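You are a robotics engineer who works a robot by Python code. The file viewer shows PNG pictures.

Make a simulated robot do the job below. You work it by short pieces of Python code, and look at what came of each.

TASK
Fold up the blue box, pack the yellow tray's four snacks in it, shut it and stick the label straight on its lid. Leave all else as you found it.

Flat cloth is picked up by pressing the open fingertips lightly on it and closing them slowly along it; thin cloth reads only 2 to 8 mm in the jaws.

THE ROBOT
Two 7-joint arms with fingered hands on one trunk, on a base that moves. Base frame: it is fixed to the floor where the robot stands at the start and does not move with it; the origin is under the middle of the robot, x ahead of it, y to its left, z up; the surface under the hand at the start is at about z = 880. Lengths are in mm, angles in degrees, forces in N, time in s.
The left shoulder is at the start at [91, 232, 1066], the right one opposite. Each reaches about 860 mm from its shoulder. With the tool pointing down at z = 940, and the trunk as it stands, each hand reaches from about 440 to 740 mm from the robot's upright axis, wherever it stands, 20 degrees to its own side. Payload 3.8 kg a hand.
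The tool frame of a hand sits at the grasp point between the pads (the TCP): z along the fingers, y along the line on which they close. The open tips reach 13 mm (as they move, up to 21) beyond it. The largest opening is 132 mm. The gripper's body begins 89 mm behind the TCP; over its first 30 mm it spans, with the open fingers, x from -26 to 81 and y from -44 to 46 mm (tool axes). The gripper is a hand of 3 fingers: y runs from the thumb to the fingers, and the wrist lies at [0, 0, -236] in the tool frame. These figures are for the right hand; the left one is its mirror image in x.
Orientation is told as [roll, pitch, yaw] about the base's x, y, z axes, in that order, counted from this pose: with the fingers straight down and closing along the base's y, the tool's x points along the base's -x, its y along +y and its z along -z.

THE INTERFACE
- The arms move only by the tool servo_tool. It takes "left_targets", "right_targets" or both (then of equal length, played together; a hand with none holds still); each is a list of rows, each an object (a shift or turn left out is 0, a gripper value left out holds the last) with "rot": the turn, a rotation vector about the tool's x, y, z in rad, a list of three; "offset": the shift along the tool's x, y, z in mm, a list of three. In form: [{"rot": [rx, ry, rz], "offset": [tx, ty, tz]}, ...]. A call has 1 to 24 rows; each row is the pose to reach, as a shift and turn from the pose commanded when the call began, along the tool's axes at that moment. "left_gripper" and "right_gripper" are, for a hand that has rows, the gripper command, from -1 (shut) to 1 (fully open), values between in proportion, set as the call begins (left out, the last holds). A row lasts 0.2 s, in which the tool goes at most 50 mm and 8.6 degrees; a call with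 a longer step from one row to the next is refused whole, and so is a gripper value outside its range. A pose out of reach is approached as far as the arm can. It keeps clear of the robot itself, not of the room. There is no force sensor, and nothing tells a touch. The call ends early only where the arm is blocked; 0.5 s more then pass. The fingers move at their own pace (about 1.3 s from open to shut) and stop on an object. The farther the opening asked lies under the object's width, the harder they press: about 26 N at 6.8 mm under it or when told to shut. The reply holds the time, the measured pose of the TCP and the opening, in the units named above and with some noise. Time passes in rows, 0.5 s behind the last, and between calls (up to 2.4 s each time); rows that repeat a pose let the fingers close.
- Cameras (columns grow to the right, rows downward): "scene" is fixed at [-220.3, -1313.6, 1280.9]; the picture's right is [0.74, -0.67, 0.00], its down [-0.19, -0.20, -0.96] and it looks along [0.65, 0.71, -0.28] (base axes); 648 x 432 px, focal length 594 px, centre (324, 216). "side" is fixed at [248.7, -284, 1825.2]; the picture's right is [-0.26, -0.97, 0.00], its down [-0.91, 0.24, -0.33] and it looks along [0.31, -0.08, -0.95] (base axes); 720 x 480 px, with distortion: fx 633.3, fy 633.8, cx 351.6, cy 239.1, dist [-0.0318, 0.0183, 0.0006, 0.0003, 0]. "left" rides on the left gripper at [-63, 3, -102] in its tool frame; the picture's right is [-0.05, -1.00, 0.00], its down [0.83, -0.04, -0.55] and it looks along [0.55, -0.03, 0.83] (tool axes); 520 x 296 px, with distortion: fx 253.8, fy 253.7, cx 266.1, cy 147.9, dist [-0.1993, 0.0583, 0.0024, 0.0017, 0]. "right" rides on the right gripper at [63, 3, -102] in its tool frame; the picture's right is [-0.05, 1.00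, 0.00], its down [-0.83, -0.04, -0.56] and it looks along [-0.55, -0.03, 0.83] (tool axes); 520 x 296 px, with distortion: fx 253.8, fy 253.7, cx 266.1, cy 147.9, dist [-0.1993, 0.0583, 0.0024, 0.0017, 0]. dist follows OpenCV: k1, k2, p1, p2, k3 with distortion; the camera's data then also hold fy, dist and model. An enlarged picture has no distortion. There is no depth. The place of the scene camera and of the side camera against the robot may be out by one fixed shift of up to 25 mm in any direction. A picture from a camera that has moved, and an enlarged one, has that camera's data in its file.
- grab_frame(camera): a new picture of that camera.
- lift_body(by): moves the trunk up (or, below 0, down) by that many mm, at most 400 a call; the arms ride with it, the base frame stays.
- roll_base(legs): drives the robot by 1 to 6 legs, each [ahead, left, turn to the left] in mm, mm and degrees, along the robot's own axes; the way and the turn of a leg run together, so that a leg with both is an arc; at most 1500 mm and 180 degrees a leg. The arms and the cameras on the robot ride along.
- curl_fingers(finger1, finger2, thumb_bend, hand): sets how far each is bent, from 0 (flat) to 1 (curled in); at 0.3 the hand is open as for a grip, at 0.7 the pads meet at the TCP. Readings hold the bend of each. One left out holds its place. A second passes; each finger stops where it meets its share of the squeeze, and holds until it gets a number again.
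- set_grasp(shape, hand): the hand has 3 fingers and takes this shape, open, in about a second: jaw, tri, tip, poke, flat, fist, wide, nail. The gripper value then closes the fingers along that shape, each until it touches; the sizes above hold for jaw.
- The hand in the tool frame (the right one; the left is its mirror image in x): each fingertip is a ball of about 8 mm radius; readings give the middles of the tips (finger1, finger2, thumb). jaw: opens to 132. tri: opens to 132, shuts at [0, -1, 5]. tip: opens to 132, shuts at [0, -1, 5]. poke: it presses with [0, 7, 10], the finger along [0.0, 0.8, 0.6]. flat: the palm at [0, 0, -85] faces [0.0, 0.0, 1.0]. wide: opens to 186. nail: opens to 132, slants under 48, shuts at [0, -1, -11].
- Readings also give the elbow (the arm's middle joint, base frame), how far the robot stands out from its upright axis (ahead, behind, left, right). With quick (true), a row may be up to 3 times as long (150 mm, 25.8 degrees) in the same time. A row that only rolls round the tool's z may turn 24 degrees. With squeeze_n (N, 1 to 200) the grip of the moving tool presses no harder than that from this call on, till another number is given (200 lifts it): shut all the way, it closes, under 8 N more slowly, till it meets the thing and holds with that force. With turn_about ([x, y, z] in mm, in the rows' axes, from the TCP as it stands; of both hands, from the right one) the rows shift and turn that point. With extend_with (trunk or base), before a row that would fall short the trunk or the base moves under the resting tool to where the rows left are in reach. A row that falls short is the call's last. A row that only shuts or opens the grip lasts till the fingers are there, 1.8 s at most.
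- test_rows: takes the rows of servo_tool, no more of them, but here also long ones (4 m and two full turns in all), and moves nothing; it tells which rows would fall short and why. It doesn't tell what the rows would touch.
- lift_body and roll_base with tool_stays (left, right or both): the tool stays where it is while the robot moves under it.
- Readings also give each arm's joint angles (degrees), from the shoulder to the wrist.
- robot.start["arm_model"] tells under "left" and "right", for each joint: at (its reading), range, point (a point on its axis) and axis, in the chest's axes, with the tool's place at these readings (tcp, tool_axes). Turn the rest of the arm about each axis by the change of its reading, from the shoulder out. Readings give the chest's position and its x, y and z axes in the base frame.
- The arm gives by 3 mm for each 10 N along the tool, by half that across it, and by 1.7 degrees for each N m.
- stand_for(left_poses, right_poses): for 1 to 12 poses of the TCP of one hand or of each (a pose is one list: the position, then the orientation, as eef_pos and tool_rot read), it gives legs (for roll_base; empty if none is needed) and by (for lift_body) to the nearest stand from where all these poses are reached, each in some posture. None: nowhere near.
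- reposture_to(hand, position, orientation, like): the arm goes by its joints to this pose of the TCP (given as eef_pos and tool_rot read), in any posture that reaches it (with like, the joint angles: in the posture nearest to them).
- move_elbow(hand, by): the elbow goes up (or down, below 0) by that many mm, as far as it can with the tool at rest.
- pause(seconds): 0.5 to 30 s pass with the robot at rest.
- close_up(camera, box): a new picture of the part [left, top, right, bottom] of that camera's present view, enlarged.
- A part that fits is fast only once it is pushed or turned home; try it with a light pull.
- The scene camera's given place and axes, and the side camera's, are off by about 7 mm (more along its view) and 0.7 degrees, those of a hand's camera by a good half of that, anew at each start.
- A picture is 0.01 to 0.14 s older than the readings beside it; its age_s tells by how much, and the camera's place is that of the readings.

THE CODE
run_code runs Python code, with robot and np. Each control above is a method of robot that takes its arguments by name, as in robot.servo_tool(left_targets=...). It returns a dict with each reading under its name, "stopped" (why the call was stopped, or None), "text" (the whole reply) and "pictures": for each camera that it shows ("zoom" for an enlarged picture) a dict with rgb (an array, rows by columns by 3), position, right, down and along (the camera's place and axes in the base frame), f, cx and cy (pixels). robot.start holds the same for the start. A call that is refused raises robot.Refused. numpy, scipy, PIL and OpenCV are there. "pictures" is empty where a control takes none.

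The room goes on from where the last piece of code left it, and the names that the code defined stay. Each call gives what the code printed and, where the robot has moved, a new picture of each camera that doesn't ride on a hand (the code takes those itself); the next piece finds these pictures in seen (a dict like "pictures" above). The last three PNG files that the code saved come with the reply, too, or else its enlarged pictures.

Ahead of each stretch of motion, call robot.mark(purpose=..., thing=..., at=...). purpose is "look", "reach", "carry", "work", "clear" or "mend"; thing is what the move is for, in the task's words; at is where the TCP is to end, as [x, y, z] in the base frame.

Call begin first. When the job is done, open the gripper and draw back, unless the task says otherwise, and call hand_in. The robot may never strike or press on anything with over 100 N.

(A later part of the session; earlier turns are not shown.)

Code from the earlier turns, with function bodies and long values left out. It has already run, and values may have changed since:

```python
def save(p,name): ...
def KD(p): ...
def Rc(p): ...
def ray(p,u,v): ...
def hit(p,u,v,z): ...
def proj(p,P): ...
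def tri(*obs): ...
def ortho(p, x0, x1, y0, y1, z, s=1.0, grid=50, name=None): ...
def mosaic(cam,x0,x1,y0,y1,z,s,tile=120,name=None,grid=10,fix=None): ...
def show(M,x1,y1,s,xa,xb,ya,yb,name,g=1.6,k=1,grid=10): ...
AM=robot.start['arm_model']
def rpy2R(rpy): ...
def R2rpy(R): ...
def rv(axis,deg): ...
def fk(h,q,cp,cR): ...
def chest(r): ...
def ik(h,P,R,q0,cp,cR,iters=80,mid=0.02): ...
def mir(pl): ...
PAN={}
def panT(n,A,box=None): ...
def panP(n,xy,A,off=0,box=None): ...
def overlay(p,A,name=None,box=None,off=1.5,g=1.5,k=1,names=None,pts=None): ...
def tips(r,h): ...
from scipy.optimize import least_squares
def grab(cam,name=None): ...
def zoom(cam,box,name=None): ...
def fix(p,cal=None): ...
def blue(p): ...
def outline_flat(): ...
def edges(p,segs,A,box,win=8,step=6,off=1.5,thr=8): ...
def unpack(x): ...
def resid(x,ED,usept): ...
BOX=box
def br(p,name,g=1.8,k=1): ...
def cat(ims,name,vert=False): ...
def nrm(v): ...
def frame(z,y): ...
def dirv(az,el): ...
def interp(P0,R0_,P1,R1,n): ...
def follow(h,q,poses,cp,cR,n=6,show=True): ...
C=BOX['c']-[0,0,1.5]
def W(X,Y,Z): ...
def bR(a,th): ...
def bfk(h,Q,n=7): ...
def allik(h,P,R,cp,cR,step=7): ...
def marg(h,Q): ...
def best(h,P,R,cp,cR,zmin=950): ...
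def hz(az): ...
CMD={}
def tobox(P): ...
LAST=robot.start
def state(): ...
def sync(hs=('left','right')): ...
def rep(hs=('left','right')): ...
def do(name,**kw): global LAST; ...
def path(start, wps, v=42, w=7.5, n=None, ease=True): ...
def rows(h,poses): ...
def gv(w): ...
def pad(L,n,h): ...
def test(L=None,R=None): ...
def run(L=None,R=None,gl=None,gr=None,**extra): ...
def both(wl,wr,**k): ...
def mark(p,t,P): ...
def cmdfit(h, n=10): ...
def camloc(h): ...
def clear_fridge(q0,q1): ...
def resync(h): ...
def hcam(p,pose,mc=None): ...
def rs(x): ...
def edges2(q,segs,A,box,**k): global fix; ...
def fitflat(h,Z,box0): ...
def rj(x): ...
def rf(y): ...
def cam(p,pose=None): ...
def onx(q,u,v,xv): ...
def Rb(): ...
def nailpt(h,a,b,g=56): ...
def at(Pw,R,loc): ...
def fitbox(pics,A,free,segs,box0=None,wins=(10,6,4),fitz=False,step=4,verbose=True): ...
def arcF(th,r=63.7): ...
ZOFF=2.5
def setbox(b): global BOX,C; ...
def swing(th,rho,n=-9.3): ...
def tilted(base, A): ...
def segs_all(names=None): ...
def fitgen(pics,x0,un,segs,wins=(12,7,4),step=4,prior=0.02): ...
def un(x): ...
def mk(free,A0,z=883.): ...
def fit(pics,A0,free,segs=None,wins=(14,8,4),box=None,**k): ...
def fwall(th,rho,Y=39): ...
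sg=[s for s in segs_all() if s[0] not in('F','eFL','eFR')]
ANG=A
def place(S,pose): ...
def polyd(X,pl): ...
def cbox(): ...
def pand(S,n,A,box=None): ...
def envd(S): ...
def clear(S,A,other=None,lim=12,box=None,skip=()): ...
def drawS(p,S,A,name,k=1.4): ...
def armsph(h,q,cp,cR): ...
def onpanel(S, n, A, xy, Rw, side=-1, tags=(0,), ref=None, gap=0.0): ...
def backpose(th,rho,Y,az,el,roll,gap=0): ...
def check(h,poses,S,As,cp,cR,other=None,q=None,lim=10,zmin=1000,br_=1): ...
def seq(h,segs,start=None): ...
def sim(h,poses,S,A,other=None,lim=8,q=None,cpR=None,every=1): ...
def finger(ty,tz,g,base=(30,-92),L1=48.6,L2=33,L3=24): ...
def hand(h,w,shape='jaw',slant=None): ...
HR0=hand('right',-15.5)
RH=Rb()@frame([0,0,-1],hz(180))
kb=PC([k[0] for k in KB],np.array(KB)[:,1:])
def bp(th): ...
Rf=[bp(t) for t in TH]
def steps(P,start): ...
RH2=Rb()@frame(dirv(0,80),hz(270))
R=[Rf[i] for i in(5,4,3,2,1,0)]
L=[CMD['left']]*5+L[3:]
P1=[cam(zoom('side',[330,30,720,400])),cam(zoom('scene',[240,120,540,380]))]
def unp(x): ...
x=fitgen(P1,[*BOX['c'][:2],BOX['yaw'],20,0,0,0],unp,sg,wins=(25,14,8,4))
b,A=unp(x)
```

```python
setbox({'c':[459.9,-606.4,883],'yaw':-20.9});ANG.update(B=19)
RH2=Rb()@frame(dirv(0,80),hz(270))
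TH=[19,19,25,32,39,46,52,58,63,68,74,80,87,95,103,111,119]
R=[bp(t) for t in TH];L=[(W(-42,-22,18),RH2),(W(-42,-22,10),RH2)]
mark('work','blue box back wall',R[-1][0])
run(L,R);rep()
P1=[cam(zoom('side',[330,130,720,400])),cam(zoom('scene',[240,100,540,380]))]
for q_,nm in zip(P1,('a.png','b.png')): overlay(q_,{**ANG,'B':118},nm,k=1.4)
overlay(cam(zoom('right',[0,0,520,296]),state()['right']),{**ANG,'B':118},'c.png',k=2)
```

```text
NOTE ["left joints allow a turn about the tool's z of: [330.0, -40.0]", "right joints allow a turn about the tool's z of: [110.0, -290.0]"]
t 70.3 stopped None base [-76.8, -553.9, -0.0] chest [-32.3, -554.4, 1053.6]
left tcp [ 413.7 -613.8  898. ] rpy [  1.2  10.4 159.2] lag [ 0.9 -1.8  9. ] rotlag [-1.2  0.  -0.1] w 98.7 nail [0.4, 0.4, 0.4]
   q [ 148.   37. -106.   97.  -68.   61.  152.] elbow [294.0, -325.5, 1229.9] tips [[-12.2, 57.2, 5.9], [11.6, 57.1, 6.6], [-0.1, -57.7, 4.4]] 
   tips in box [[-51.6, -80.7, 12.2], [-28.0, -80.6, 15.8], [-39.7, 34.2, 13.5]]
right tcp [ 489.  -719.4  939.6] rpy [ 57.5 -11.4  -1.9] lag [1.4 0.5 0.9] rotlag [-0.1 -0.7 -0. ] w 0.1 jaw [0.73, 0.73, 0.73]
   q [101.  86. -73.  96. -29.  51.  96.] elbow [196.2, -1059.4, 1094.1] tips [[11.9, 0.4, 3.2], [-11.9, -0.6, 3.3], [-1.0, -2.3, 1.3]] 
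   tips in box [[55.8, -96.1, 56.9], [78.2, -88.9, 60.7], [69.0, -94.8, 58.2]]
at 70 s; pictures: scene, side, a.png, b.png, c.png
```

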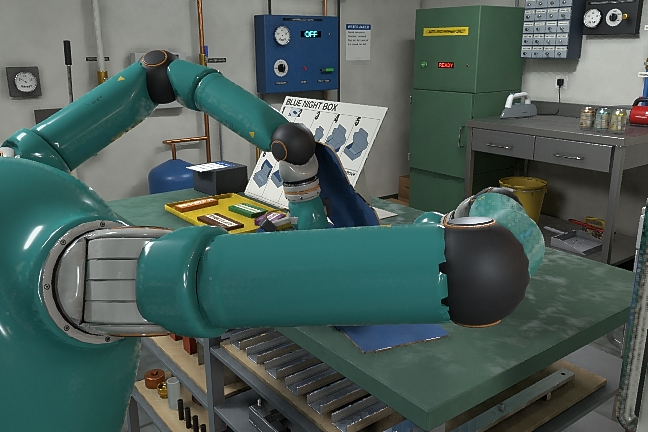

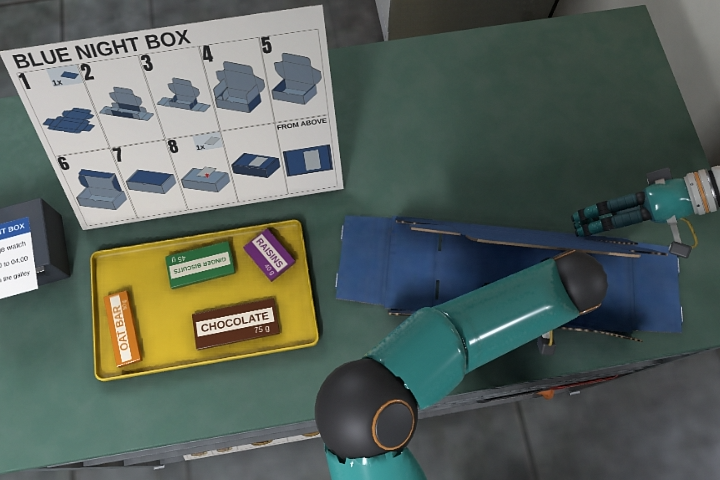

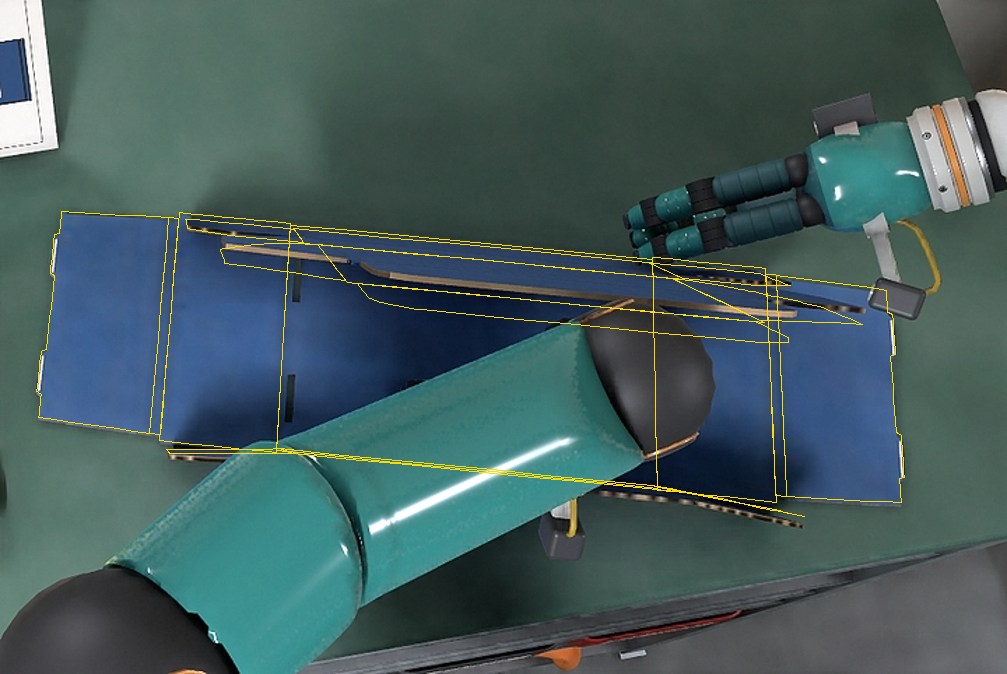

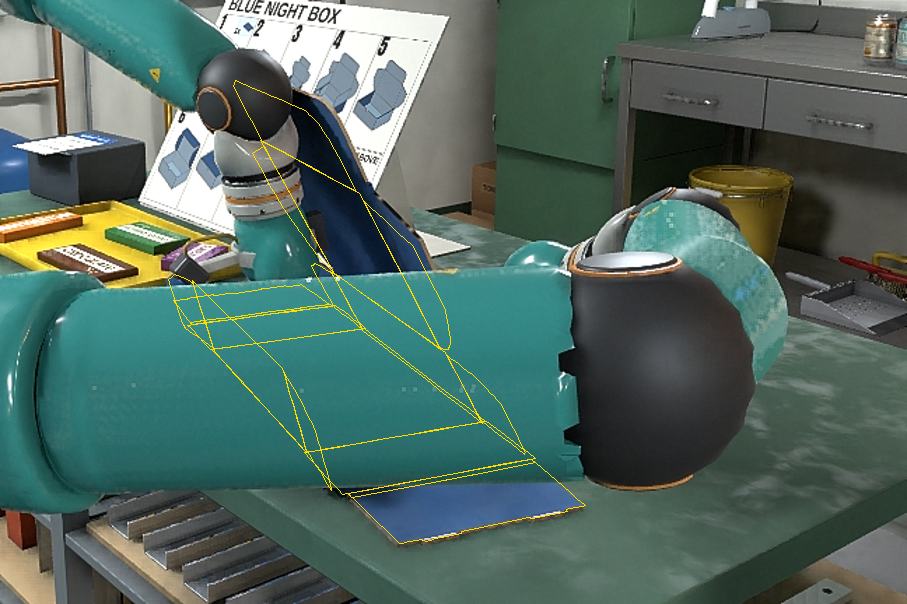

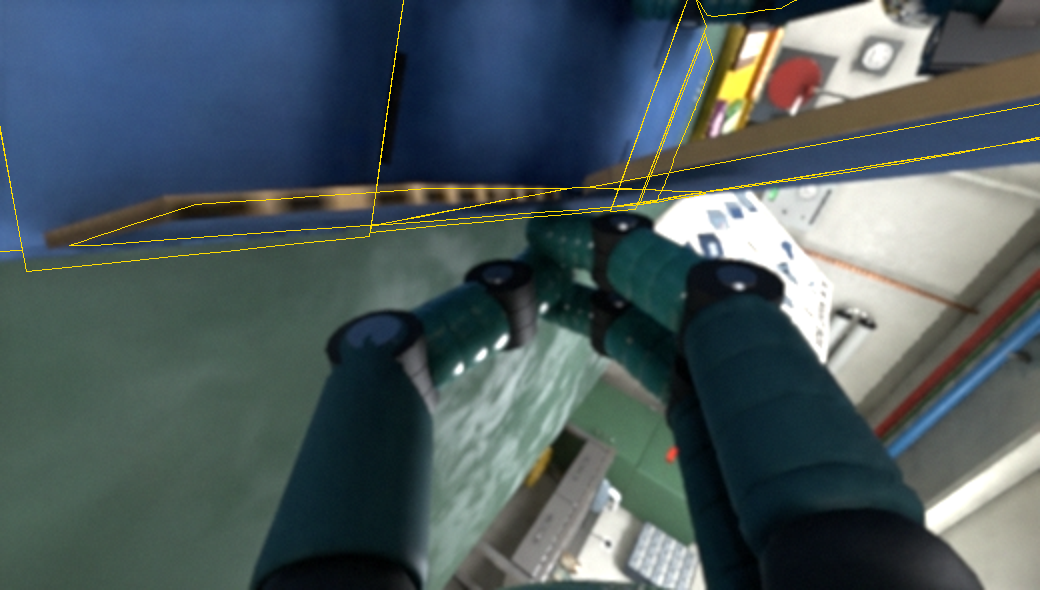

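```python
LHp=place(hand('left',98),state()['left'])
def lidfor(th,S):
    for l in np.arange(0,-90,-1.):
        A={**ANG,'B':th,'lid':l}
        if min(pand(S,n,A).min() for n in('lid','tuck'))>-1: return l
for th in(119,130,140,148,153):
    l=lidfor(th,LHp);print(th,l,clear(place(HR0,bp(th)),{**ANG,'B':th,'lid':l},LHp,lim=6),'||',clear(LHp,{**ANG,'B':th,'lid':l},lim=6))
def bpr(th): return backpose(th,55,-100,*kb(max(th,88))[2:5],gap=1)
for th in(100,85,72,62): print(th,clear(place(HR0,bpr(th)),{**ANG,'B':th,'lid':-15},LHp,lim=6))
```

```text
119 -7.0 B:f1 -0.0, B:fing 1.7, lid:fing 4.4, dR:fing 5.6 || floor:f1 1.0, tuck:body 1.5, table:f1 4.0
130 -21.0 B:f1 -0.0, B:fing 2.1, lid:fing 5.0, dR:fing 5.1 || floor:f1 1.0, tuck:body 0.2, table:f1 4.0
140 -34.0 B:f1 0.0, B:fing 2.6, lid:fing 3.6, dR:fing 3.9 || floor:f1 1.0, tuck:body 2.0, table:f1 4.0
148 -43.0 B:f1 -0.0, B:fing 3.0, lid:fing 2.6, dR:fing 3.2 || floor:f1 1.0, lid:body 5.0, tuck:body 0.9, table:f1 4.0
153 -48.0 B:f1 -0.0, B:fing 3.3, lid:fing 2.2, dR:fing 2.5 || floor:f1 1.0, lid:body 0.7, tuck:body -0.2, table:f1 4.0
100 B:f1 1.0, B:fing 2.1, lid:fing 3.7, dR:fing 3.5
85 B:f1 1.0, B:fing 1.3, lid:fing 0.7, eBR:fing 5.7, dR:fing 0.1
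72 B:f1 1.0, B:fing -0.6, lid:fing -4.1, eBR:fing 2.7, dR:fing -10.7
62 B:f1 1.0, B:fing -3.5, lid:fing -7.0, eBR:fing 0.5, dR:fing -10.2
at 70 s; pictures: none, as the robot has not moved
```

```python
print({k:(v[0],v[1],v[2],np.array(v[3]).tolist()) for k,v in PAN.items()})
S=rep()
ps={c:grab(c) for c in ('side','left','right')}
```

```text
{'floor': (None, None, None, [[-74.0, -115.5], [-74.0, 115.5], [74.0, 115.5], [74.0, -115.5]]), 'F': ('floor', (-74, 0), (0, 1, 0), [[-74.0, 113.0], [-144.5, 113.0], [-144.5, -113.0], [-74.0, -113.0]]), 'B': ('floor', (74, 0), (0, -1, 0), [[74, 113], [145, 113], [145, -113], [74, -113]]), 'lid': ('B', (145, 0), (0, -1, 0), [[145, 105], [289, 105], [289, -105], [145, -105]]), 'tuck': ('lid', (289, 0), (0, -1, 0), [[289.0, 100.0], [331.0, 100.0], [346.0, 94.0], [353.5, 78.0], [353.5, -78.0], [346.0, -94.0], [331.0, -100.0], [289.0, -100.0]]), 'eFL': ('F', (0, 113), (1, 0, 0), [[-77.0, 113.0], [-77.0, 178.5], [-81.0, 182.5], [-127.0, 182.5], [-139.5, 157.0], [-143.0, 113.0]]), 'eBL': ('B', (0, 113), (1, 0, 0), [[77.0, 113.0], [77.0, 178.5], [81.0, 182.5], [127.0, 182.5], [139.5, 157.0], [143.0, 113.0]]), 'oL': ('floor', (0, 115.5), (1, 0, 0), [[-75.3, 115.5], [-75.3, 187.0], [75.3, 187.0], [75.3, 115.5]]), 'sL': ('oL', (0, 187), (1, 0, 0), [[-71.3, 187.0], [-71.3, 193.5], [71.3, 193.5], [71.3, 187.0]]), 'iL': ('sL', (0, 193.5), (1, 0, 0), [[-71.3, 193.5], [-68.2, 262.3], [-53.5, 262.3], [-52.0, 265.3], [-26.0, 265.3], [-24.5, 262.3], [24.5, 262.3], [26.0, 265.3], [52.0, 265.3], [53.5, 262.3], [68.2, 262.3], [71.3, 193.5]]), 'dL': ('lid', (0, 105), (1, 0, 0), [[147.0, 105.0], [148.5, 114.0], [153.5, 125.0], [162.0, 135.0], [174.0, 145.0], [189.0, 155.0], [208.0, 166.0], [261.0, 166.0], [282.5, 105.0]]), 'eFR': ('F', (0, -113), (-1,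 0, 0), [[-77.0, -113.0], [-77.0, -178.5], [-81.0, -182.5], [-127.0, -182.5], [-139.5, -157.0], [-143.0, -113.0]]), 'eBR': ('B', (0, -113), (-1, 0, 0), [[77.0, -113.0], [77.0, -178.5], [81.0, -182.5], [127.0, -182.5], [139.5, -157.0], [143.0, -113.0]]), 'oR': ('floor', (0, -115.5), (-1, 0, 0), [[-75.3, -115.5], [-75.3, -187.0], [75.3, -187.0], [75.3, -115.5]]), 'sR': ('oR', (0, -187), (-1, 0, 0), [[-71.3, -187.0], [-71.3, -193.5], [71.3, -193.5], [71.3, -187.0]]), 'iR': ('sR', (0, -193.5), (-1, 0, 0), [[-71.3, -193.5], [-68.2, -262.3], [-53.5, -262.3], [-52.0, -265.3], [-26.0, -265.3], [-24.5, -262.3], [24.5, -262.3], [26.0, -265.3], [52.0, -265.3], [53.5, -262.3], [68.2, -262.3], [71.3, -193.5]]), 'dR': ('lid', (0, -105), (-1, 0, 0), [[147.0, -105.0], [148.5, -114.0], [153.5, -125.0], [162.0, -135.0], [174.0, -145.0], [189.0, -155.0], [208.0, -166.0], [261.0, -166.0], [282.5, -105.0]])}
t 70.3 stopped None base [-76.8, -553.9, -0.0] chest [-32.3, -554.4, 1053.6]
left tcp [ 413.7 -613.8  898. ] rpy [  1.2  10.4 159.2] lag [ 0.9 -1.8  9. ] rotlag [-1.2  0.  -0.1] w 98.7 nail [0.4, 0.4, 0.4]
   q [ 148.   37. -106.   97.  -68.   61.  152.] elbow [294.0, -325.5, 1229.9] tips [[-12.2, 57.2, 5.9], [11.6, 57.1, 6.6], [-0.1, -57.7, 4.4]] 
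   tips in box [[-51.6, -80.7, 12.2], [-28.0, -80.6, 15.8], [-39.7, 34.2, 13.5]]
right tcp [ 489.  -719.4  939.6] rpy [ 57.5 -11.4  -1.9] lag [1.4 0.5 0.9] rotlag [-0.1 -0.7 -0. ] w 0.1 jaw [0.73, 0.73, 0.73]
   q [101.  86. -73.  96. -29.  51.  96.] elbow [196.2, -1059.4, 1094.1] tips [[11.9, 0.4, 3.2], [-11.9, -0.6, 3.3], [-1.0, -2.3, 1.3]] 
   tips in box [[55.8, -96.1, 56.9], [78.2, -88.9, 60.7], [69.0, -94.8, 58.2]]
at 70 s; pictures: none, as the robot has not moved
```

```python
P=[bp(t) for t in (127,135,143,150,153)]
print(steps(P,CMD['right']))
for t in (153,140,127,114,101,88,80,72):
    print(t,tobox(bpr(t)[0]).round(1))
Q=[bpr(t) for t in (145,133,121,109,97,87)]
print(steps(Q,P[-1]))
test(R=P+Q)
```

```text
[(8, np.float64(5.4)), (8, np.float64(5.2)), (8, np.float64(4.8)), (7, np.float64(3.9)), (3, np.float64(1.6))]
153 [ 39.7 -97.5  42.7]
140 [ 49.2 -98.3  50.9]
127 [ 60.6 -98.9  56.5]
114 [ 73.1 -99.3  59.1]
101 [ 86.1 -99.7  58.5]
88 [  98.7 -100.7   55.2]
80 [ 106.1 -100.7   53. ]
72 [ 113.2 -100.7   49.7]
[(10, np.float64(4.4)), (12, np.float64(7.2)), (12, np.float64(8.0)), (12, np.float64(8.8)), (12, np.float64(8.9)), (10, np.float64(7.0))]
11 rows: every row is in reach
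right fingertips at the last pose, as now bent (base frame): [[506.0, -731.0, 935.0], [529.0, -735.0, 930.0], [517.0, -736.0, 932.0]]
at 70 s; pictures: scene, side
```

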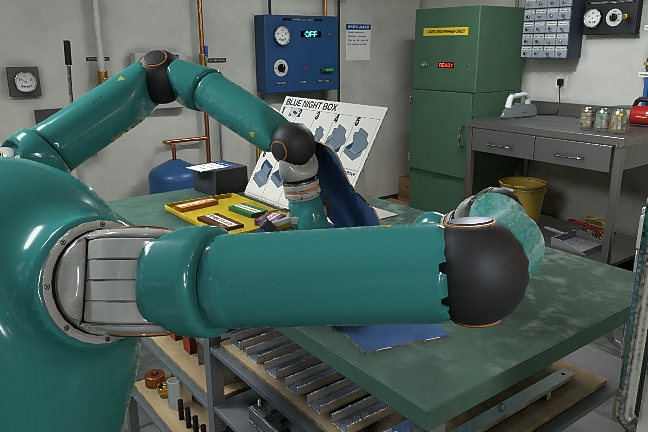

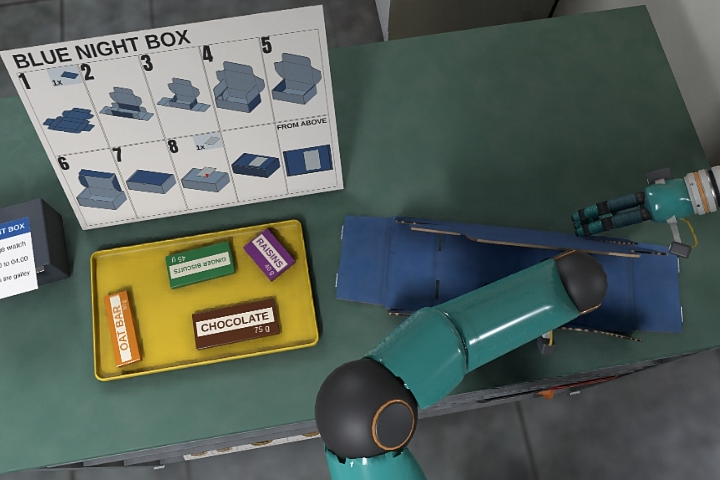

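```python
mark('work','back wall of the blue box',P[-1][0])
r=run(R=P)
S=rep()
a=grab('right');b=grab('left');c=grab('side')
cat([br(a,None),br(b,None)],'h.png')
```

```text
NOTE ["right joints allow a turn about the tool's z of: [70.0, -290.0]"]
t 71.6 stopped None base [-76.8, -553.9, -0.0] chest [-32.5, -554.1, 1053.7]
left tcp [ 412.4 -613.3  898.5] rpy [  1.2  10.3 158.7] lag [-0.4 -1.3  9.5] rotlag [-1.2  0.1 -0.6] w 99.9 nail [0.4, 0.4, 0.4]
   q [ 148.   37. -106.   97.  -68.   61.  151.] elbow [294.0, -325.5, 1229.9] tips [[-11.7, 57.5, 5.3], [11.6, 57.1, 6.6], [-0.1, -57.7, 4.4]] 
   tips in box [[-53.1, -80.9, 13.4], [-29.9, -80.7, 16.3], [-40.6, 34.2, 14.0]]
right tcp [ 467.6 -709.5  933.2] rpy [ 41.4 -24.6   6.3] lag [ 6.4 -1.4 11.5] rotlag [ 0.6 -1.2 -0.2] w 0.1 jaw [0.74, 0.73, 0.73]
   q [109.  90. -77. 110. -53.  44. 106.] elbow [183.5, -1059.0, 1121.3] tips [[11.9, 0.4, 3.2], [-11.9, -0.6, 3.3], [-1.0, -2.3, 1.3]] 
   tips in box [[34.0, -96.0, 47.3], [53.9, -86.5, 56.5], [46.1, -93.4, 52.3]]
at 72 s; pictures: scene, side, h.png
```

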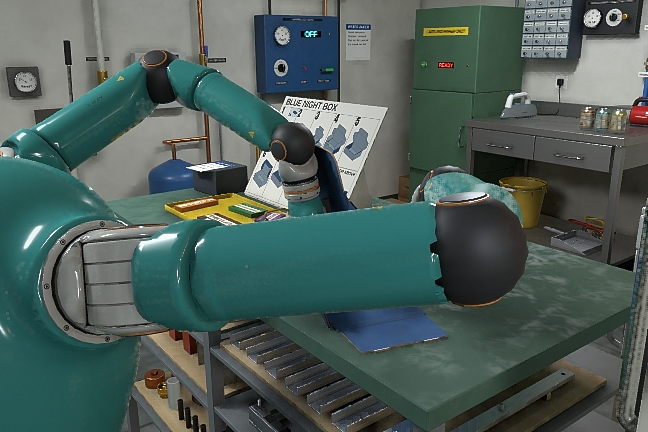

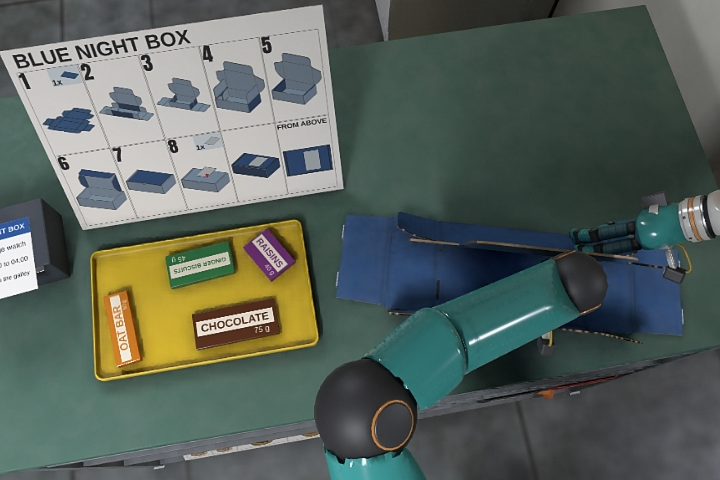

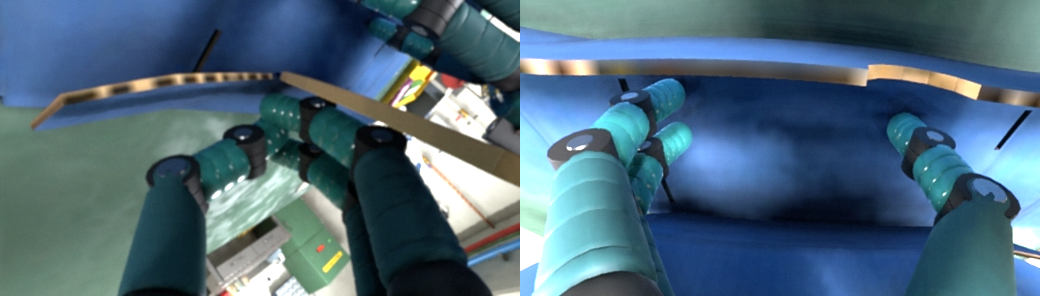

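```python
S=state()
qa=cam(a,S['right']);qc=cam(c)
A={**ANG,'B':140,'lid':-35}
overlay(qa,A,'o1.png',k=2,names=['floor','B','lid','eBR','dR','oR'],off=0)
z=zoom('side',(380,180,700,380));overlay(fix(z),A,'o2.png',k=1,off=0,names=['B','lid','tuck','eBL','eBR','dL','dR','F'])
z2=zoom('scene',(240,110,420,240));overlay(fix(z2),A,'o3.png',k=1,off=0,names=['B','lid','tuck','dL','dR'])
```

```text
at 72 s; pictures: o1.png, o2.png, o3.png
```

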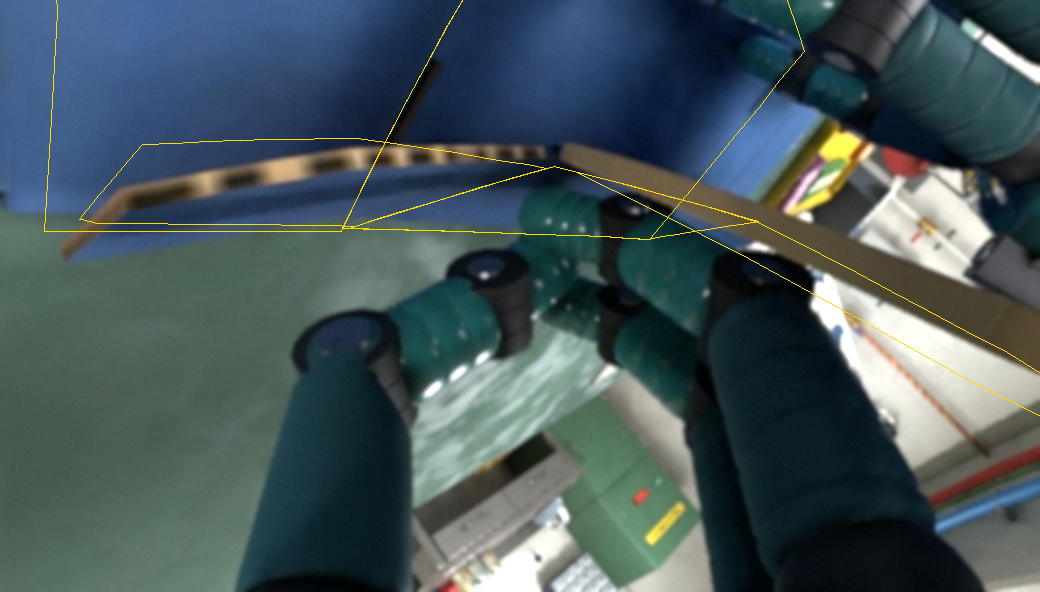

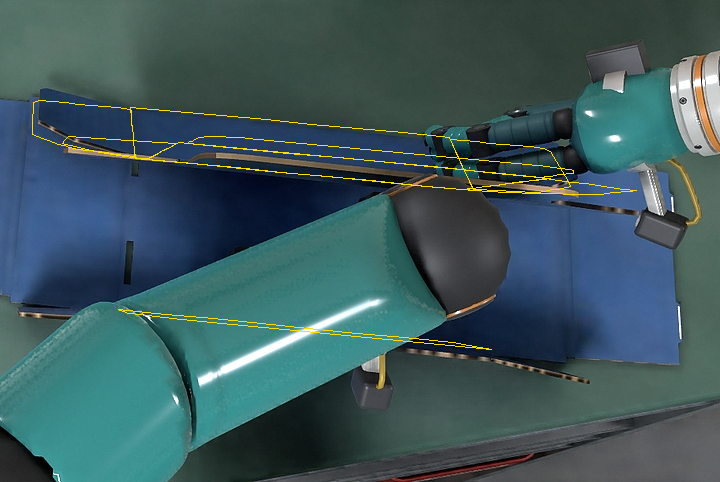

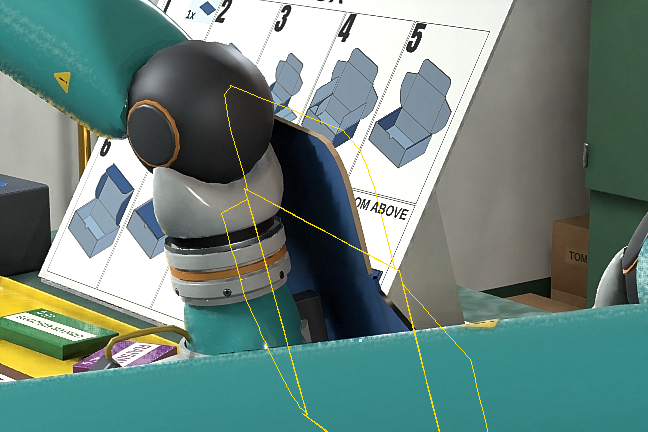

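```python
z=zoom('side',(320,140,720,406));qz=fix(z)
b1,A1=fit([qz],A,[],segs=segs_all(['oL','sL','iL','oR','sR','iR']),wins=(16,8,4))
b2,A2=fit([qz,qa],{**A,'eBR':0},['B','eBR'],segs=segs_all(['oL','sL','iL','oR','sR','iR','eBL','eBR']),box=b1,wins=(16,8,4))
print(b2,A2)
A2['lid']=-30
overlay(qz,A2,'o2.png',k=1.6,off=0,box=b2)
overlay(qa,A2,'o1.png',k=2,names=['floor','B','lid','eBR','dR','oR'],off=0,box=b2)
overlay(fix(z2),A2,'o3.png',k=1,off=0,names=['B','lid','tuck','dL','dR'],box=b2)
```

```text
[] [87] [ 457.  -606.6  -21.6] rms 1.03
['B', 'eBR'] [90, 47] [ 457.  -606.7  -21.6  160.1    0.2] rms 1.36
{'c': array([ 457. , -606.7,  883. ]), 'yaw': np.float64(-21.57161955037806)} {'B': np.float64(160.09436616748013), 'F': 75, 'lid': -35, 'eFL': -6, 'eFR': -6, 'eBR': np.float64(0.18148730473876742)}
at 72 s; pictures: o2.png, o1.png, o3.png
```

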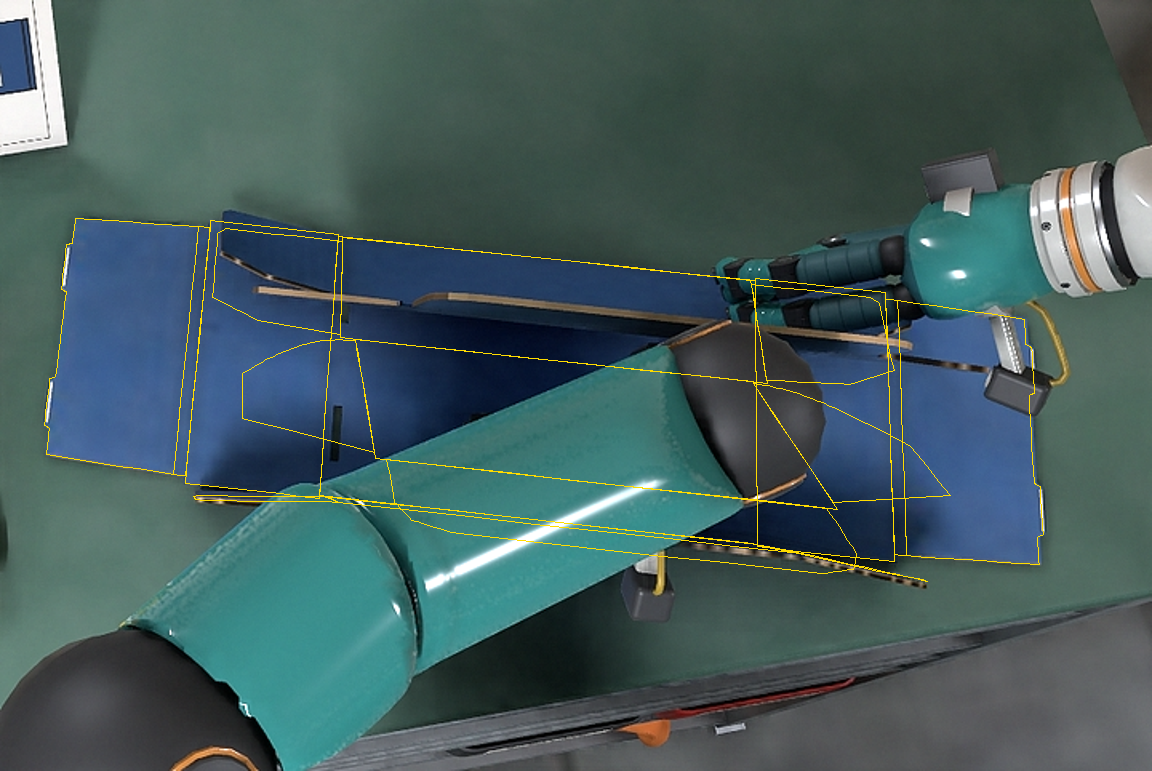

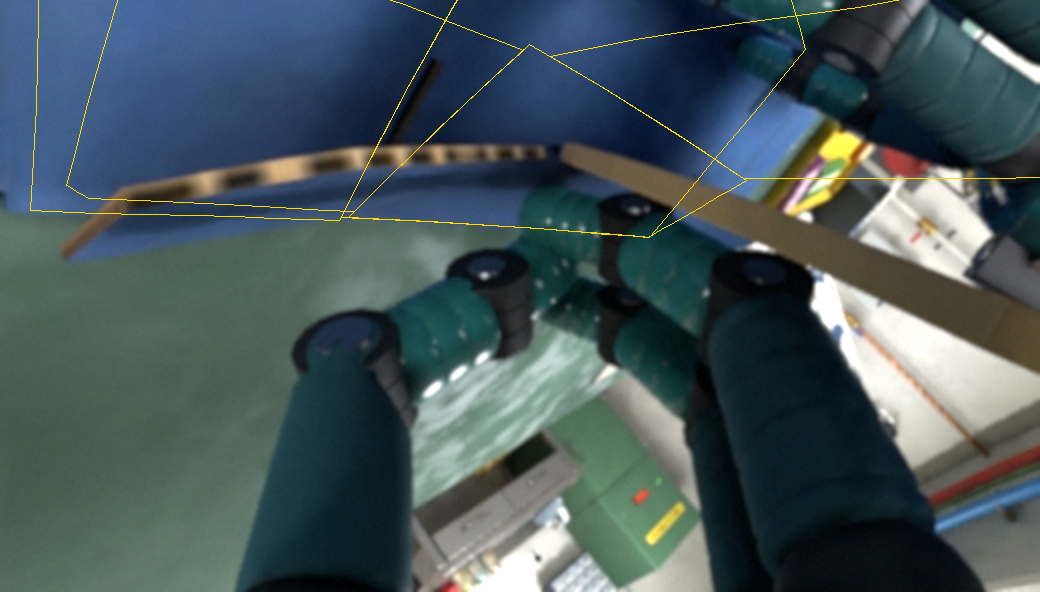

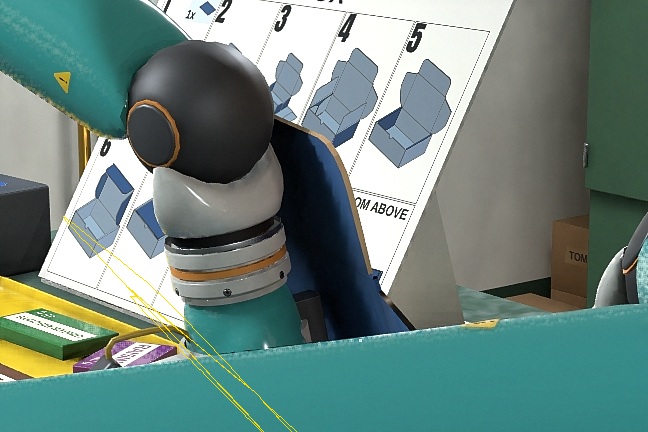

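```python
def fitp(obs,A0,free,box,freebox=False,prior=0.02):
    # obs: (camera, k, panel, (x,y), (u,v))
    def un(x):
        b={**box,'c':np.array([x[0],x[1],box['c'][2]]),'yaw':x[2]} if freebox else box
        return b,{**A0,**dict(zip(free,x[3:]))}
    x0=np.array([*box['c'][:2],box['yaw']]+[A0.get(f,0) for f in free],float)
    def f(x):
        b,AA=un(x);return np.concatenate([(proj(q,panP(n,xy,AA,0,b))[0]+.5)-(np.array(uv)+.5)/k for q,k,n,xy,uv in obs]+[(x-x0)*prior])
    s=least_squares(f,x0);b,AA=un(s.x);print('res',s.fun[:2*len(obs)].reshape(-1,2).round(1).tolist());print({k:round(float(v),1) for k,v in AA.items()},b['c'].round(1),round(b['yaw'],1));return b,AA
q2=fix(z2)
obs=[(qz,1.6,'eBL',(79,181),(224,210)),(qz,1.6,'eBL',(127,182.5),(222,252)),(qz,1.6,'eBL',(139.5,157),(268,275)),
 (qz,1.6,'dL',(261,166),(255,290)),(qz,1.6,'dL',(282.5,105),(400,303)),(qz,1.6,'tuck',(353.5,78),(450,297)),(qz,1.6,'dR',(282.5,-105),(885,355)),
 (qa,2,'eBR',(79,-181),(67,255)),(qa,2,'eBR',(127,-182.5),(123,192)),(qa,2,'eBR',(139.5,-157),(358,156)),(qa,2,'eBR',(143,-113),(553,152))]
b2,A2=fitp(obs,{**A,'B':135,'lid':-30},['B','lid','tuck','eBL','eBR','dL','dR'],b1)
overlay(qz,A2,'o2.png',k=1.6,off=0,box=b2)
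overlay(qa,A2,'o1.png',k=2,names=['floor','B','lid','eBR','dR','oR'],off=0,box=b2)
overlay(q2,A2,'o3.png',k=1,off=0,names=['B','lid','tuck','dL','dR'],box=b2)
```

```text
res [[0.6, 0.2], [-0.9, -0.4], [-0.8, -0.0], [2.8, 0.3], [-1.0, 0.1], [24.5, 2.3], [-8.2, -0.7], [8.0, -3.1], [9.9, -1.5], [4.7, 0.0], [0.5, 1.8]]
{'B': 139.3, 'F': 75.0, 'lid': -30.5, 'eFL': -6.0, 'eFR': -6.0, 'tuck': -3.5, 'eBL': -9.8, 'eBR': -7.6, 'dL': 0.6, 'dR': 0.1} [ 457.  -606.6  883. ] -21.6
at 72 s; pictures: o2.png, o1.png, o3.png
```

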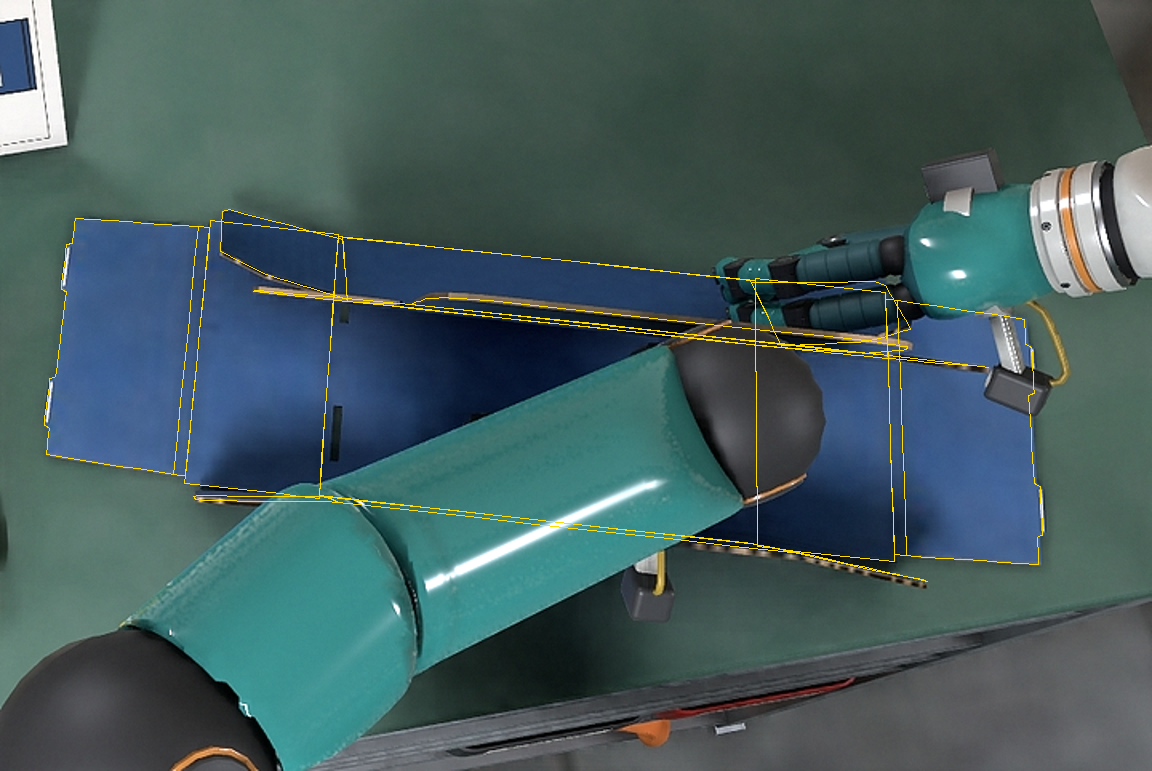

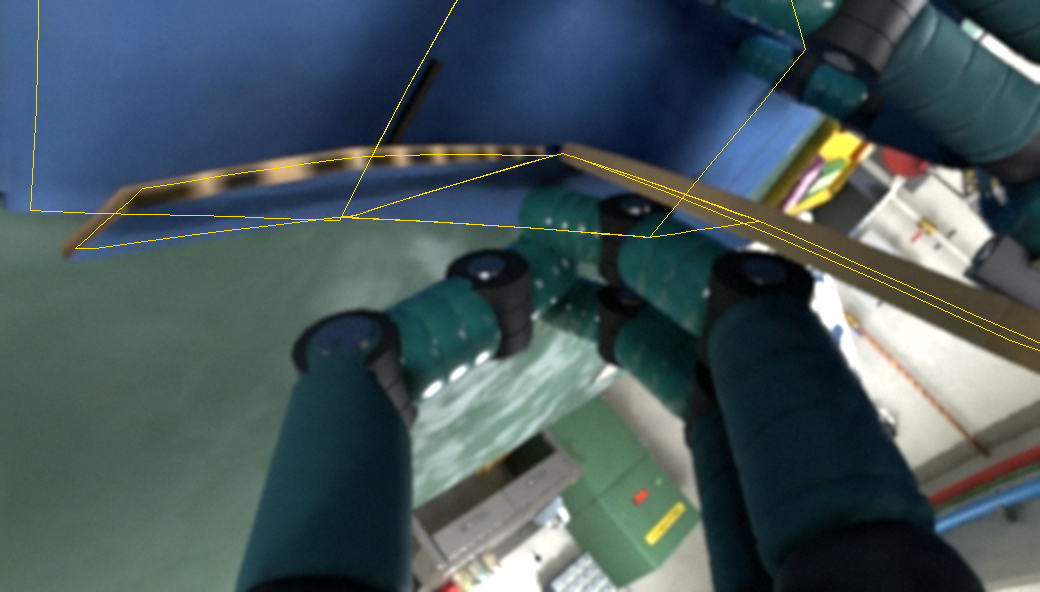

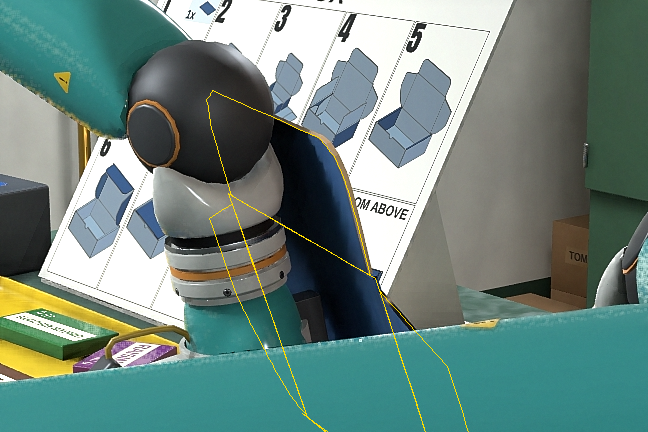

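```python
print(AM['left']['range'],AM['right']['range'])
print({k:LAST[k] for k in LAST if 'stand' in k or 'chest' in k})
for t in (88,100,119,139,153): print(t,kb(t).round(1))
print(C,ZOFF)
```

```text
[[-66.0, 170.0], [-23.0, 147.0], [-147.0, 147.0], [2.0, 144.0], [-164.0, 164.0], [-115.0, 115.0], [-172.0, 172.0]] [[-66.0, 170.0], [-23.0, 147.0], [-147.0, 147.0], [2.0, 144.0], [-164.0, 164.0], [-115.0, 115.0], [-172.0, 172.0]]
{'stands out': [566.0, 280.0, 305.0, 580.0], 'chest position': [-32.5, -554.1, 1053.7], 'chest axes': [[0.8783, -0.0007, -0.4781], [0.0005, 1.0, -0.0006], [0.4781, 0.0003, 0.8783]]}
88 [ 59.  -97.  107.   24.9  85.6   0. ]
100 [ 57. -97. 107.  28.  96.   0.]
119 [ 57.  -97.  102.3  31.7 111.2   0. ]
139 [ 57.  -97.   96.5  38.7 125.3   0. ]
153 [ 57. -97.  93.  44. 134.   0.]
[ 459.9 -606.4  879. ] 2.5
at 72 s; pictures: none, as the robot has not moved
```

```python
setbox(b1)
ANG.update({'lid':-11,'eBL':-3,'eBR':-3})
cp,cR=chest(LAST);q0=np.array(LAST['right_joint angles'],float)
def cl(S,A,names,excl=()):
    m=~np.isin(S[:,4],excl);return min(pand(S[m],n,A).min() for n in names)
for th in (88,78,70,63):
    res=[]
    A_={**ANG,'B':th}
    for rho in (50,56):
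      for az in (107,115,125,135):
        for el in (15,20,25,32):
          for roll in (th-25,th-12,th,th+10):
            ps=backpose(th,rho,-100,az,el,roll,gap=0);S_=place(HR0,ps)
            c1=cl(S_,A_,['lid','dR','tuck']);c2=cl(S_,A_,['B','eBR'],(0,1,2));c3=envd(S_)['table'].min()
            if min(c1,c2+2,c3-6)>2:
                q,e,a_,el_=ik('right',*ps,q0,cp,cR,iters=25,mid=0.01)
                fr=envd(armsph('right',q,cp,cR))['fridge'].min()
                res.append((rho,az,el,roll-th,round(c1),round(c2),round(c3),round(e),round(fr)))
    print(th,sorted(res,key=lambda r:(r[7]>1,r[1],-r[4]))[:8])
```

```text
88 [(50, 107, 15, -25, 9, 2, 20, 0, 80), (50, 107, 20, -25, 9, 2, 25, 0, 82), (50, 107, 25, -25, 8, 2, 28, 0, 86), (50, 107, 32, -25, 7, 2, 32, 0, 92), (50, 107, 15, -12, 6, 1, 20, 0, 80), (56, 107, 15, -25, 6, 2, 26, 0, 80), (56, 107, 20, -25, 6, 2, 31, 0, 82), (50, 107, 20, -12, 5, 1, 25, 0, 82)]
78 [(50, 107, 15, -25, 8, 2, 19, 0, 79), (50, 107, 20, -25, 7, 2, 24, 0, 81), (50, 107, 25, -25, 6, 2, 26, 0, 85), (56, 107, 15, -25, 6, 2, 25, 0, 79), (50, 107, 15, -12, 5, 1, 17, 0, 79), (50, 107, 32, -25, 5, 0, 28, 0, 91), (56, 107, 20, -25, 5, 2, 30, 0, 81), (56, 107, 25, -25, 5, 2, 32, 0, 84)]
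70 [(50, 107, 15, -25, 7, 1, 17, 0, 79), (56, 107, 15, -25, 5, 1, 23, 0, 78), (50, 107, 15, -12, 4, 1, 15, 0, 79), (50, 107, 20, -12, 3, 1, 20, 0, 81), (56, 107, 15, -12, 3, 1, 21, 0, 78), (50, 115, 15, -25, 9, 2, 18, 0, 87), (50, 115, 20, -25, 8, 2, 20, 0, 88), (50, 115, 25, -25, 7, 2, 21, 0, 91)]
63 [(50, 107, 15, -12, 3, 1, 13, 0, 78), (50, 115, 15, -25, 8, 2, 15, 0, 88), (50, 115, 20, -25, 7, 2, 15, 0, 90), (50, 115, 25, -25, 6, 1, 16, 0, 92), (50, 115, 15, -12, 5, 1, 13, 0, 88), (56, 115, 15, -25, 5, 2, 20, 0, 89), (56, 115, 20, -25, 5, 2, 21, 0, 90), (50, 115, 20, -12, 4, 1, 17, 0, 90)]
at 72 s; pictures: none, as the robot has not moved
```

```python
BASE=np.array([-76.8,-553.9,0])
def bxpose(psi,so=20,yc=-600,s=1):
    # box with its front corner on side s standing so mm over the bench edge
    R=rv([0,0,1],psi);k=R@np.array([-74,115.5*s,0.]);y=yc+k[1];xe=294+0.1*(y+580)
    return {'c':np.array([xe-so-k[0],yc,883.]),'yaw':psi}
def Wb(b,X,Y,Z): return b['c']-[0,0,4]+rv([0,0,1],b['yaw'])@np.array([X,Y,Z],float)
def Rroll(el,be,s=1):
    e,b_=np.radians([el,be]);return frame([np.sin(b_),-s*np.cos(b_)*np.cos(e),-np.cos(b_)*np.sin(e)],[0,s*np.sin(e),-np.cos(e)])
def rollpose(b,el,be,u,z,w,s=1):
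    return at(Wb(b,0,s*(115.5+u),z),rv([0,0,1],b['yaw'])@Rroll(el,be,s),(0,w/2+8,8))
def bestq(h,ps,cp,cR,br_=1,zmin=900):
    Q,el=allik(h,*ps,cp,cR,step=12);m=(Q[:,5]*br_>0)&(el[:,2]>zmin)
    if not m.any(): return None
    i=np.argmax(marg(h,Q[m]));return Q[m][i],el[m][i]
for psi in (15,30,45):
  b=bxpose(psi)
  for dx,dy in ((0,0),(-100,0),(-200,0),(-100,-100)):
    cp_=cp+[dx,dy,0];s='psi %d c %s d %d %d |'%(psi,b['c'][:2].round(),dx,dy)
    for be in (0,20):
        for el,u,z in((0,130,-80),(0,10,50),(45,10,50),(90,10,50)):
            r=bestq('left',rollpose(b,el,be,u,z,60),cp_,cR);s+=' %3s'%('-' if r is None else int(marg('left',r[0])))
        s+=' |'
    for yy in (180,0):
        r=bestq('right',(Wb(b,-76,-45,50),rv([0,0,1],psi)@frame(dirv(0,85),hz(yy))),cp_,cR);s+=' R %3s'%('-' if r is None else int(marg('right',r[0])))
        r=bestq('right',(W(-86,-45,50),Rb()@frame(dirv(0,75),hz(yy))),cp_,cR);s+=' %3s'%('-' if r is None else int(marg('right',r[0])))
    print(s)
```

```text
psi 15 c [ 383. -600.] d 0 0 |  29  11  14  30 |  15   1   4  22 | R  16  23 R  16  23
psi 15 c [ 383. -600.] d -100 0 |  46  32  35  29 |  28  14  18  27 | R  30  28 R  30  28
psi 15 c [ 383. -600.] d -200 0 |  56  57  55  29 |  45  36  40  31 | R  34  33 R  29  33
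psi 15 c [ 383. -600.] d -100 -100 |  47  40  37  31 |  41  21  22  29 | R  31  26 R  31  26
psi 30 c [ 400. -600.] d 0 0 |  11   2  11  30 |   0   -   0  22 | R  22  23 R  22  23
psi 30 c [ 400. -600.] d -100 0 |  23  15  24  29 |  10   8  12  26 | R  31  28 R  25  28
psi 30 c [ 400. -600.] d -200 0 |  40  37  48  29 |  24  21  33  31 | R  33  33 R  14  33
psi 30 c [ 400. -600.] d -100 -100 |  35  22  25  31 |   9  10  16  28 | R  30  26 R  30  26
psi 45 c [ 409. -600.] d 0 0 |   -   -   4  30 |   -   -   -  19 | R  28  23 R  21  23
psi 45 c [ 409. -600.] d -100 0 |   5   7  16  28 |   -   -  11  26 | R  33  28 R   6  28
psi 45 c [ 409. -600.] d -200 0 |  19  20  38  28 |   9   4  30  25 | R  32  33 R  18  33
psi 45 c [ 409. -600.] d -100 -100 |  13   9  19  30 |   2   -  11  26 | R  31  26 R  13  26
at 72 s; pictures: none, as the robot has not moved
```

```python
keys=[(138,56,-98,97,38,124),(125,55,-98,101,33,110),(112,54,-99,105,29,96),(99,53,-100,109,26,81),(86,52,-100,112,23,66),(73,52,-100,115,22,53),(60,52,-102,115,22,42)]
wps=[backpose(*k,gap=0.5) for k in keys]
e=wps[-1]
wps2=[(e[0]+Rb()@np.array([28,-50,12]),e[1]),(e[0]+Rb()@np.array([34,-105,45]),e[1]@rv([0,0,1],14))]
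P=path(CMD['right'],wps+wps2,v=36,w=8.2)
print(len(P),steps(P,CMD['right']))
def wallang(ps):
    S_=place(HR0,ps);S_=S_[S_[:,4]<=2]
    for th in np.arange(60,141,0.5):
        if pand(S_,'B',{**ANG,'B':th}).min()>0 and (tobox(S_[:,:3])[:,0]-74).min()>(tobox(S_[:,:3])[:,2].mean())/np.tan(np.radians(th))-1e9: 
            R,t=panT('B',{**ANG,'B':th},cbox())
            if ((S_[:,:3]-t)@R[:,2]).max()<0: return th
    return 140
As=[{**ANG,'B':wallang(p),'lid':-11} for p in P]
print([a_['B'] for a_ in As])
sim('right',P,HR0,As,lim=4)
test(R=P)
```

```text
15 [(6, np.float64(3.9)), (10, np.float64(7.8)), (8, np.float64(7.9)), (8, np.float64(7.9)), (8, np.float64(7.9)), (7, np.float64(7.9)), (7, np.float64(7.9)), (7, np.float64(7.9)), (8, np.float64(7.9)), (9, np.float64(7.8)), (11, np.float64(7.5)), (35, np.float64(0.0)), (34, np.float64(2.7)), (35, np.float64(7.5)), (17, np.float64(3.8))]
[140, np.float64(135.0), np.float64(126.5), np.float64(118.5), np.float64(110.5), np.float64(103.0), np.float64(95.5), np.float64(88.0), np.float64(79.5), np.float64(70.5), np.float64(60.0), np.float64(60.0), np.float64(60.0), np.float64(60.0), np.float64(60.0)]
r 0 [ 45. -94.  47.] [106  90 -76 108 -48  44 104]  B:f1 -5.1, B:fing -2.6, lid:fing 1.9
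r 1 [ 53. -97.  53.] [102  89 -73 104 -40  45 101]  B:f1 0.1, B:fing 2.6
r 2 [ 61. -97.  55.] [100  88 -72 100 -33  48 101]  B:f1 0.0, B:fing 2.3
r 3 [ 69. -98.  56.] [ 99  86 -72  96 -28  51 102]  B:f1 0.1, B:fing 2.2
r 4 [ 76. -99.  56.] [ 99  84 -73  91 -24  55 105]  B:f1 0.2, B:fing 2.3
r 5 [  84. -100.   55.] [100  82 -74  86 -21  59 109]  B:f1 0.1, B:fing 2.1
r 6 [  91. -101.   52.] [100  80 -76  81 -17  63 113]  B:f1 0.1, B:fing 2.1
r 7 [  97. -101.   49.] [101  78 -79  77 -14  66 117]  B:f1 0.2, B:fing 2.2
r 8 [ 104. -102.   45.] [103  76 -82  71 -11  70 122]  B:f1 0.1, B:fing 2.0
r 9 [ 111. -103.   40.] [104  73 -85  66  -9  74 127]  B:f1 0.4, B:fing 2.1
r 10 [ 119. -107.   34.] [106  72 -89  63  -6  75 132]  B:f1 1.1, B:fing 2.2
r 11 [ 135. -136.   41.] [106  72 -90  56  -6  82 131]  
r 12 [ 147. -166.   52.] [107  72 -91  50  -5  88 133]  
r 13 [ 150. -195.   70.] [109  74 -94  48  -4  93 140]  
r 14 [ 152. -210.   79.] [110  75 -95  46  -3  95 143]  
15 rows: every row is in reach
right fingertips at the last pose, as now bent (base frame): [[516.0, -851.0, 967.0], [526.0, -859.0, 946.0], [519.0, -857.0, 956.0]]
at 72 s; pictures: scene, side
```

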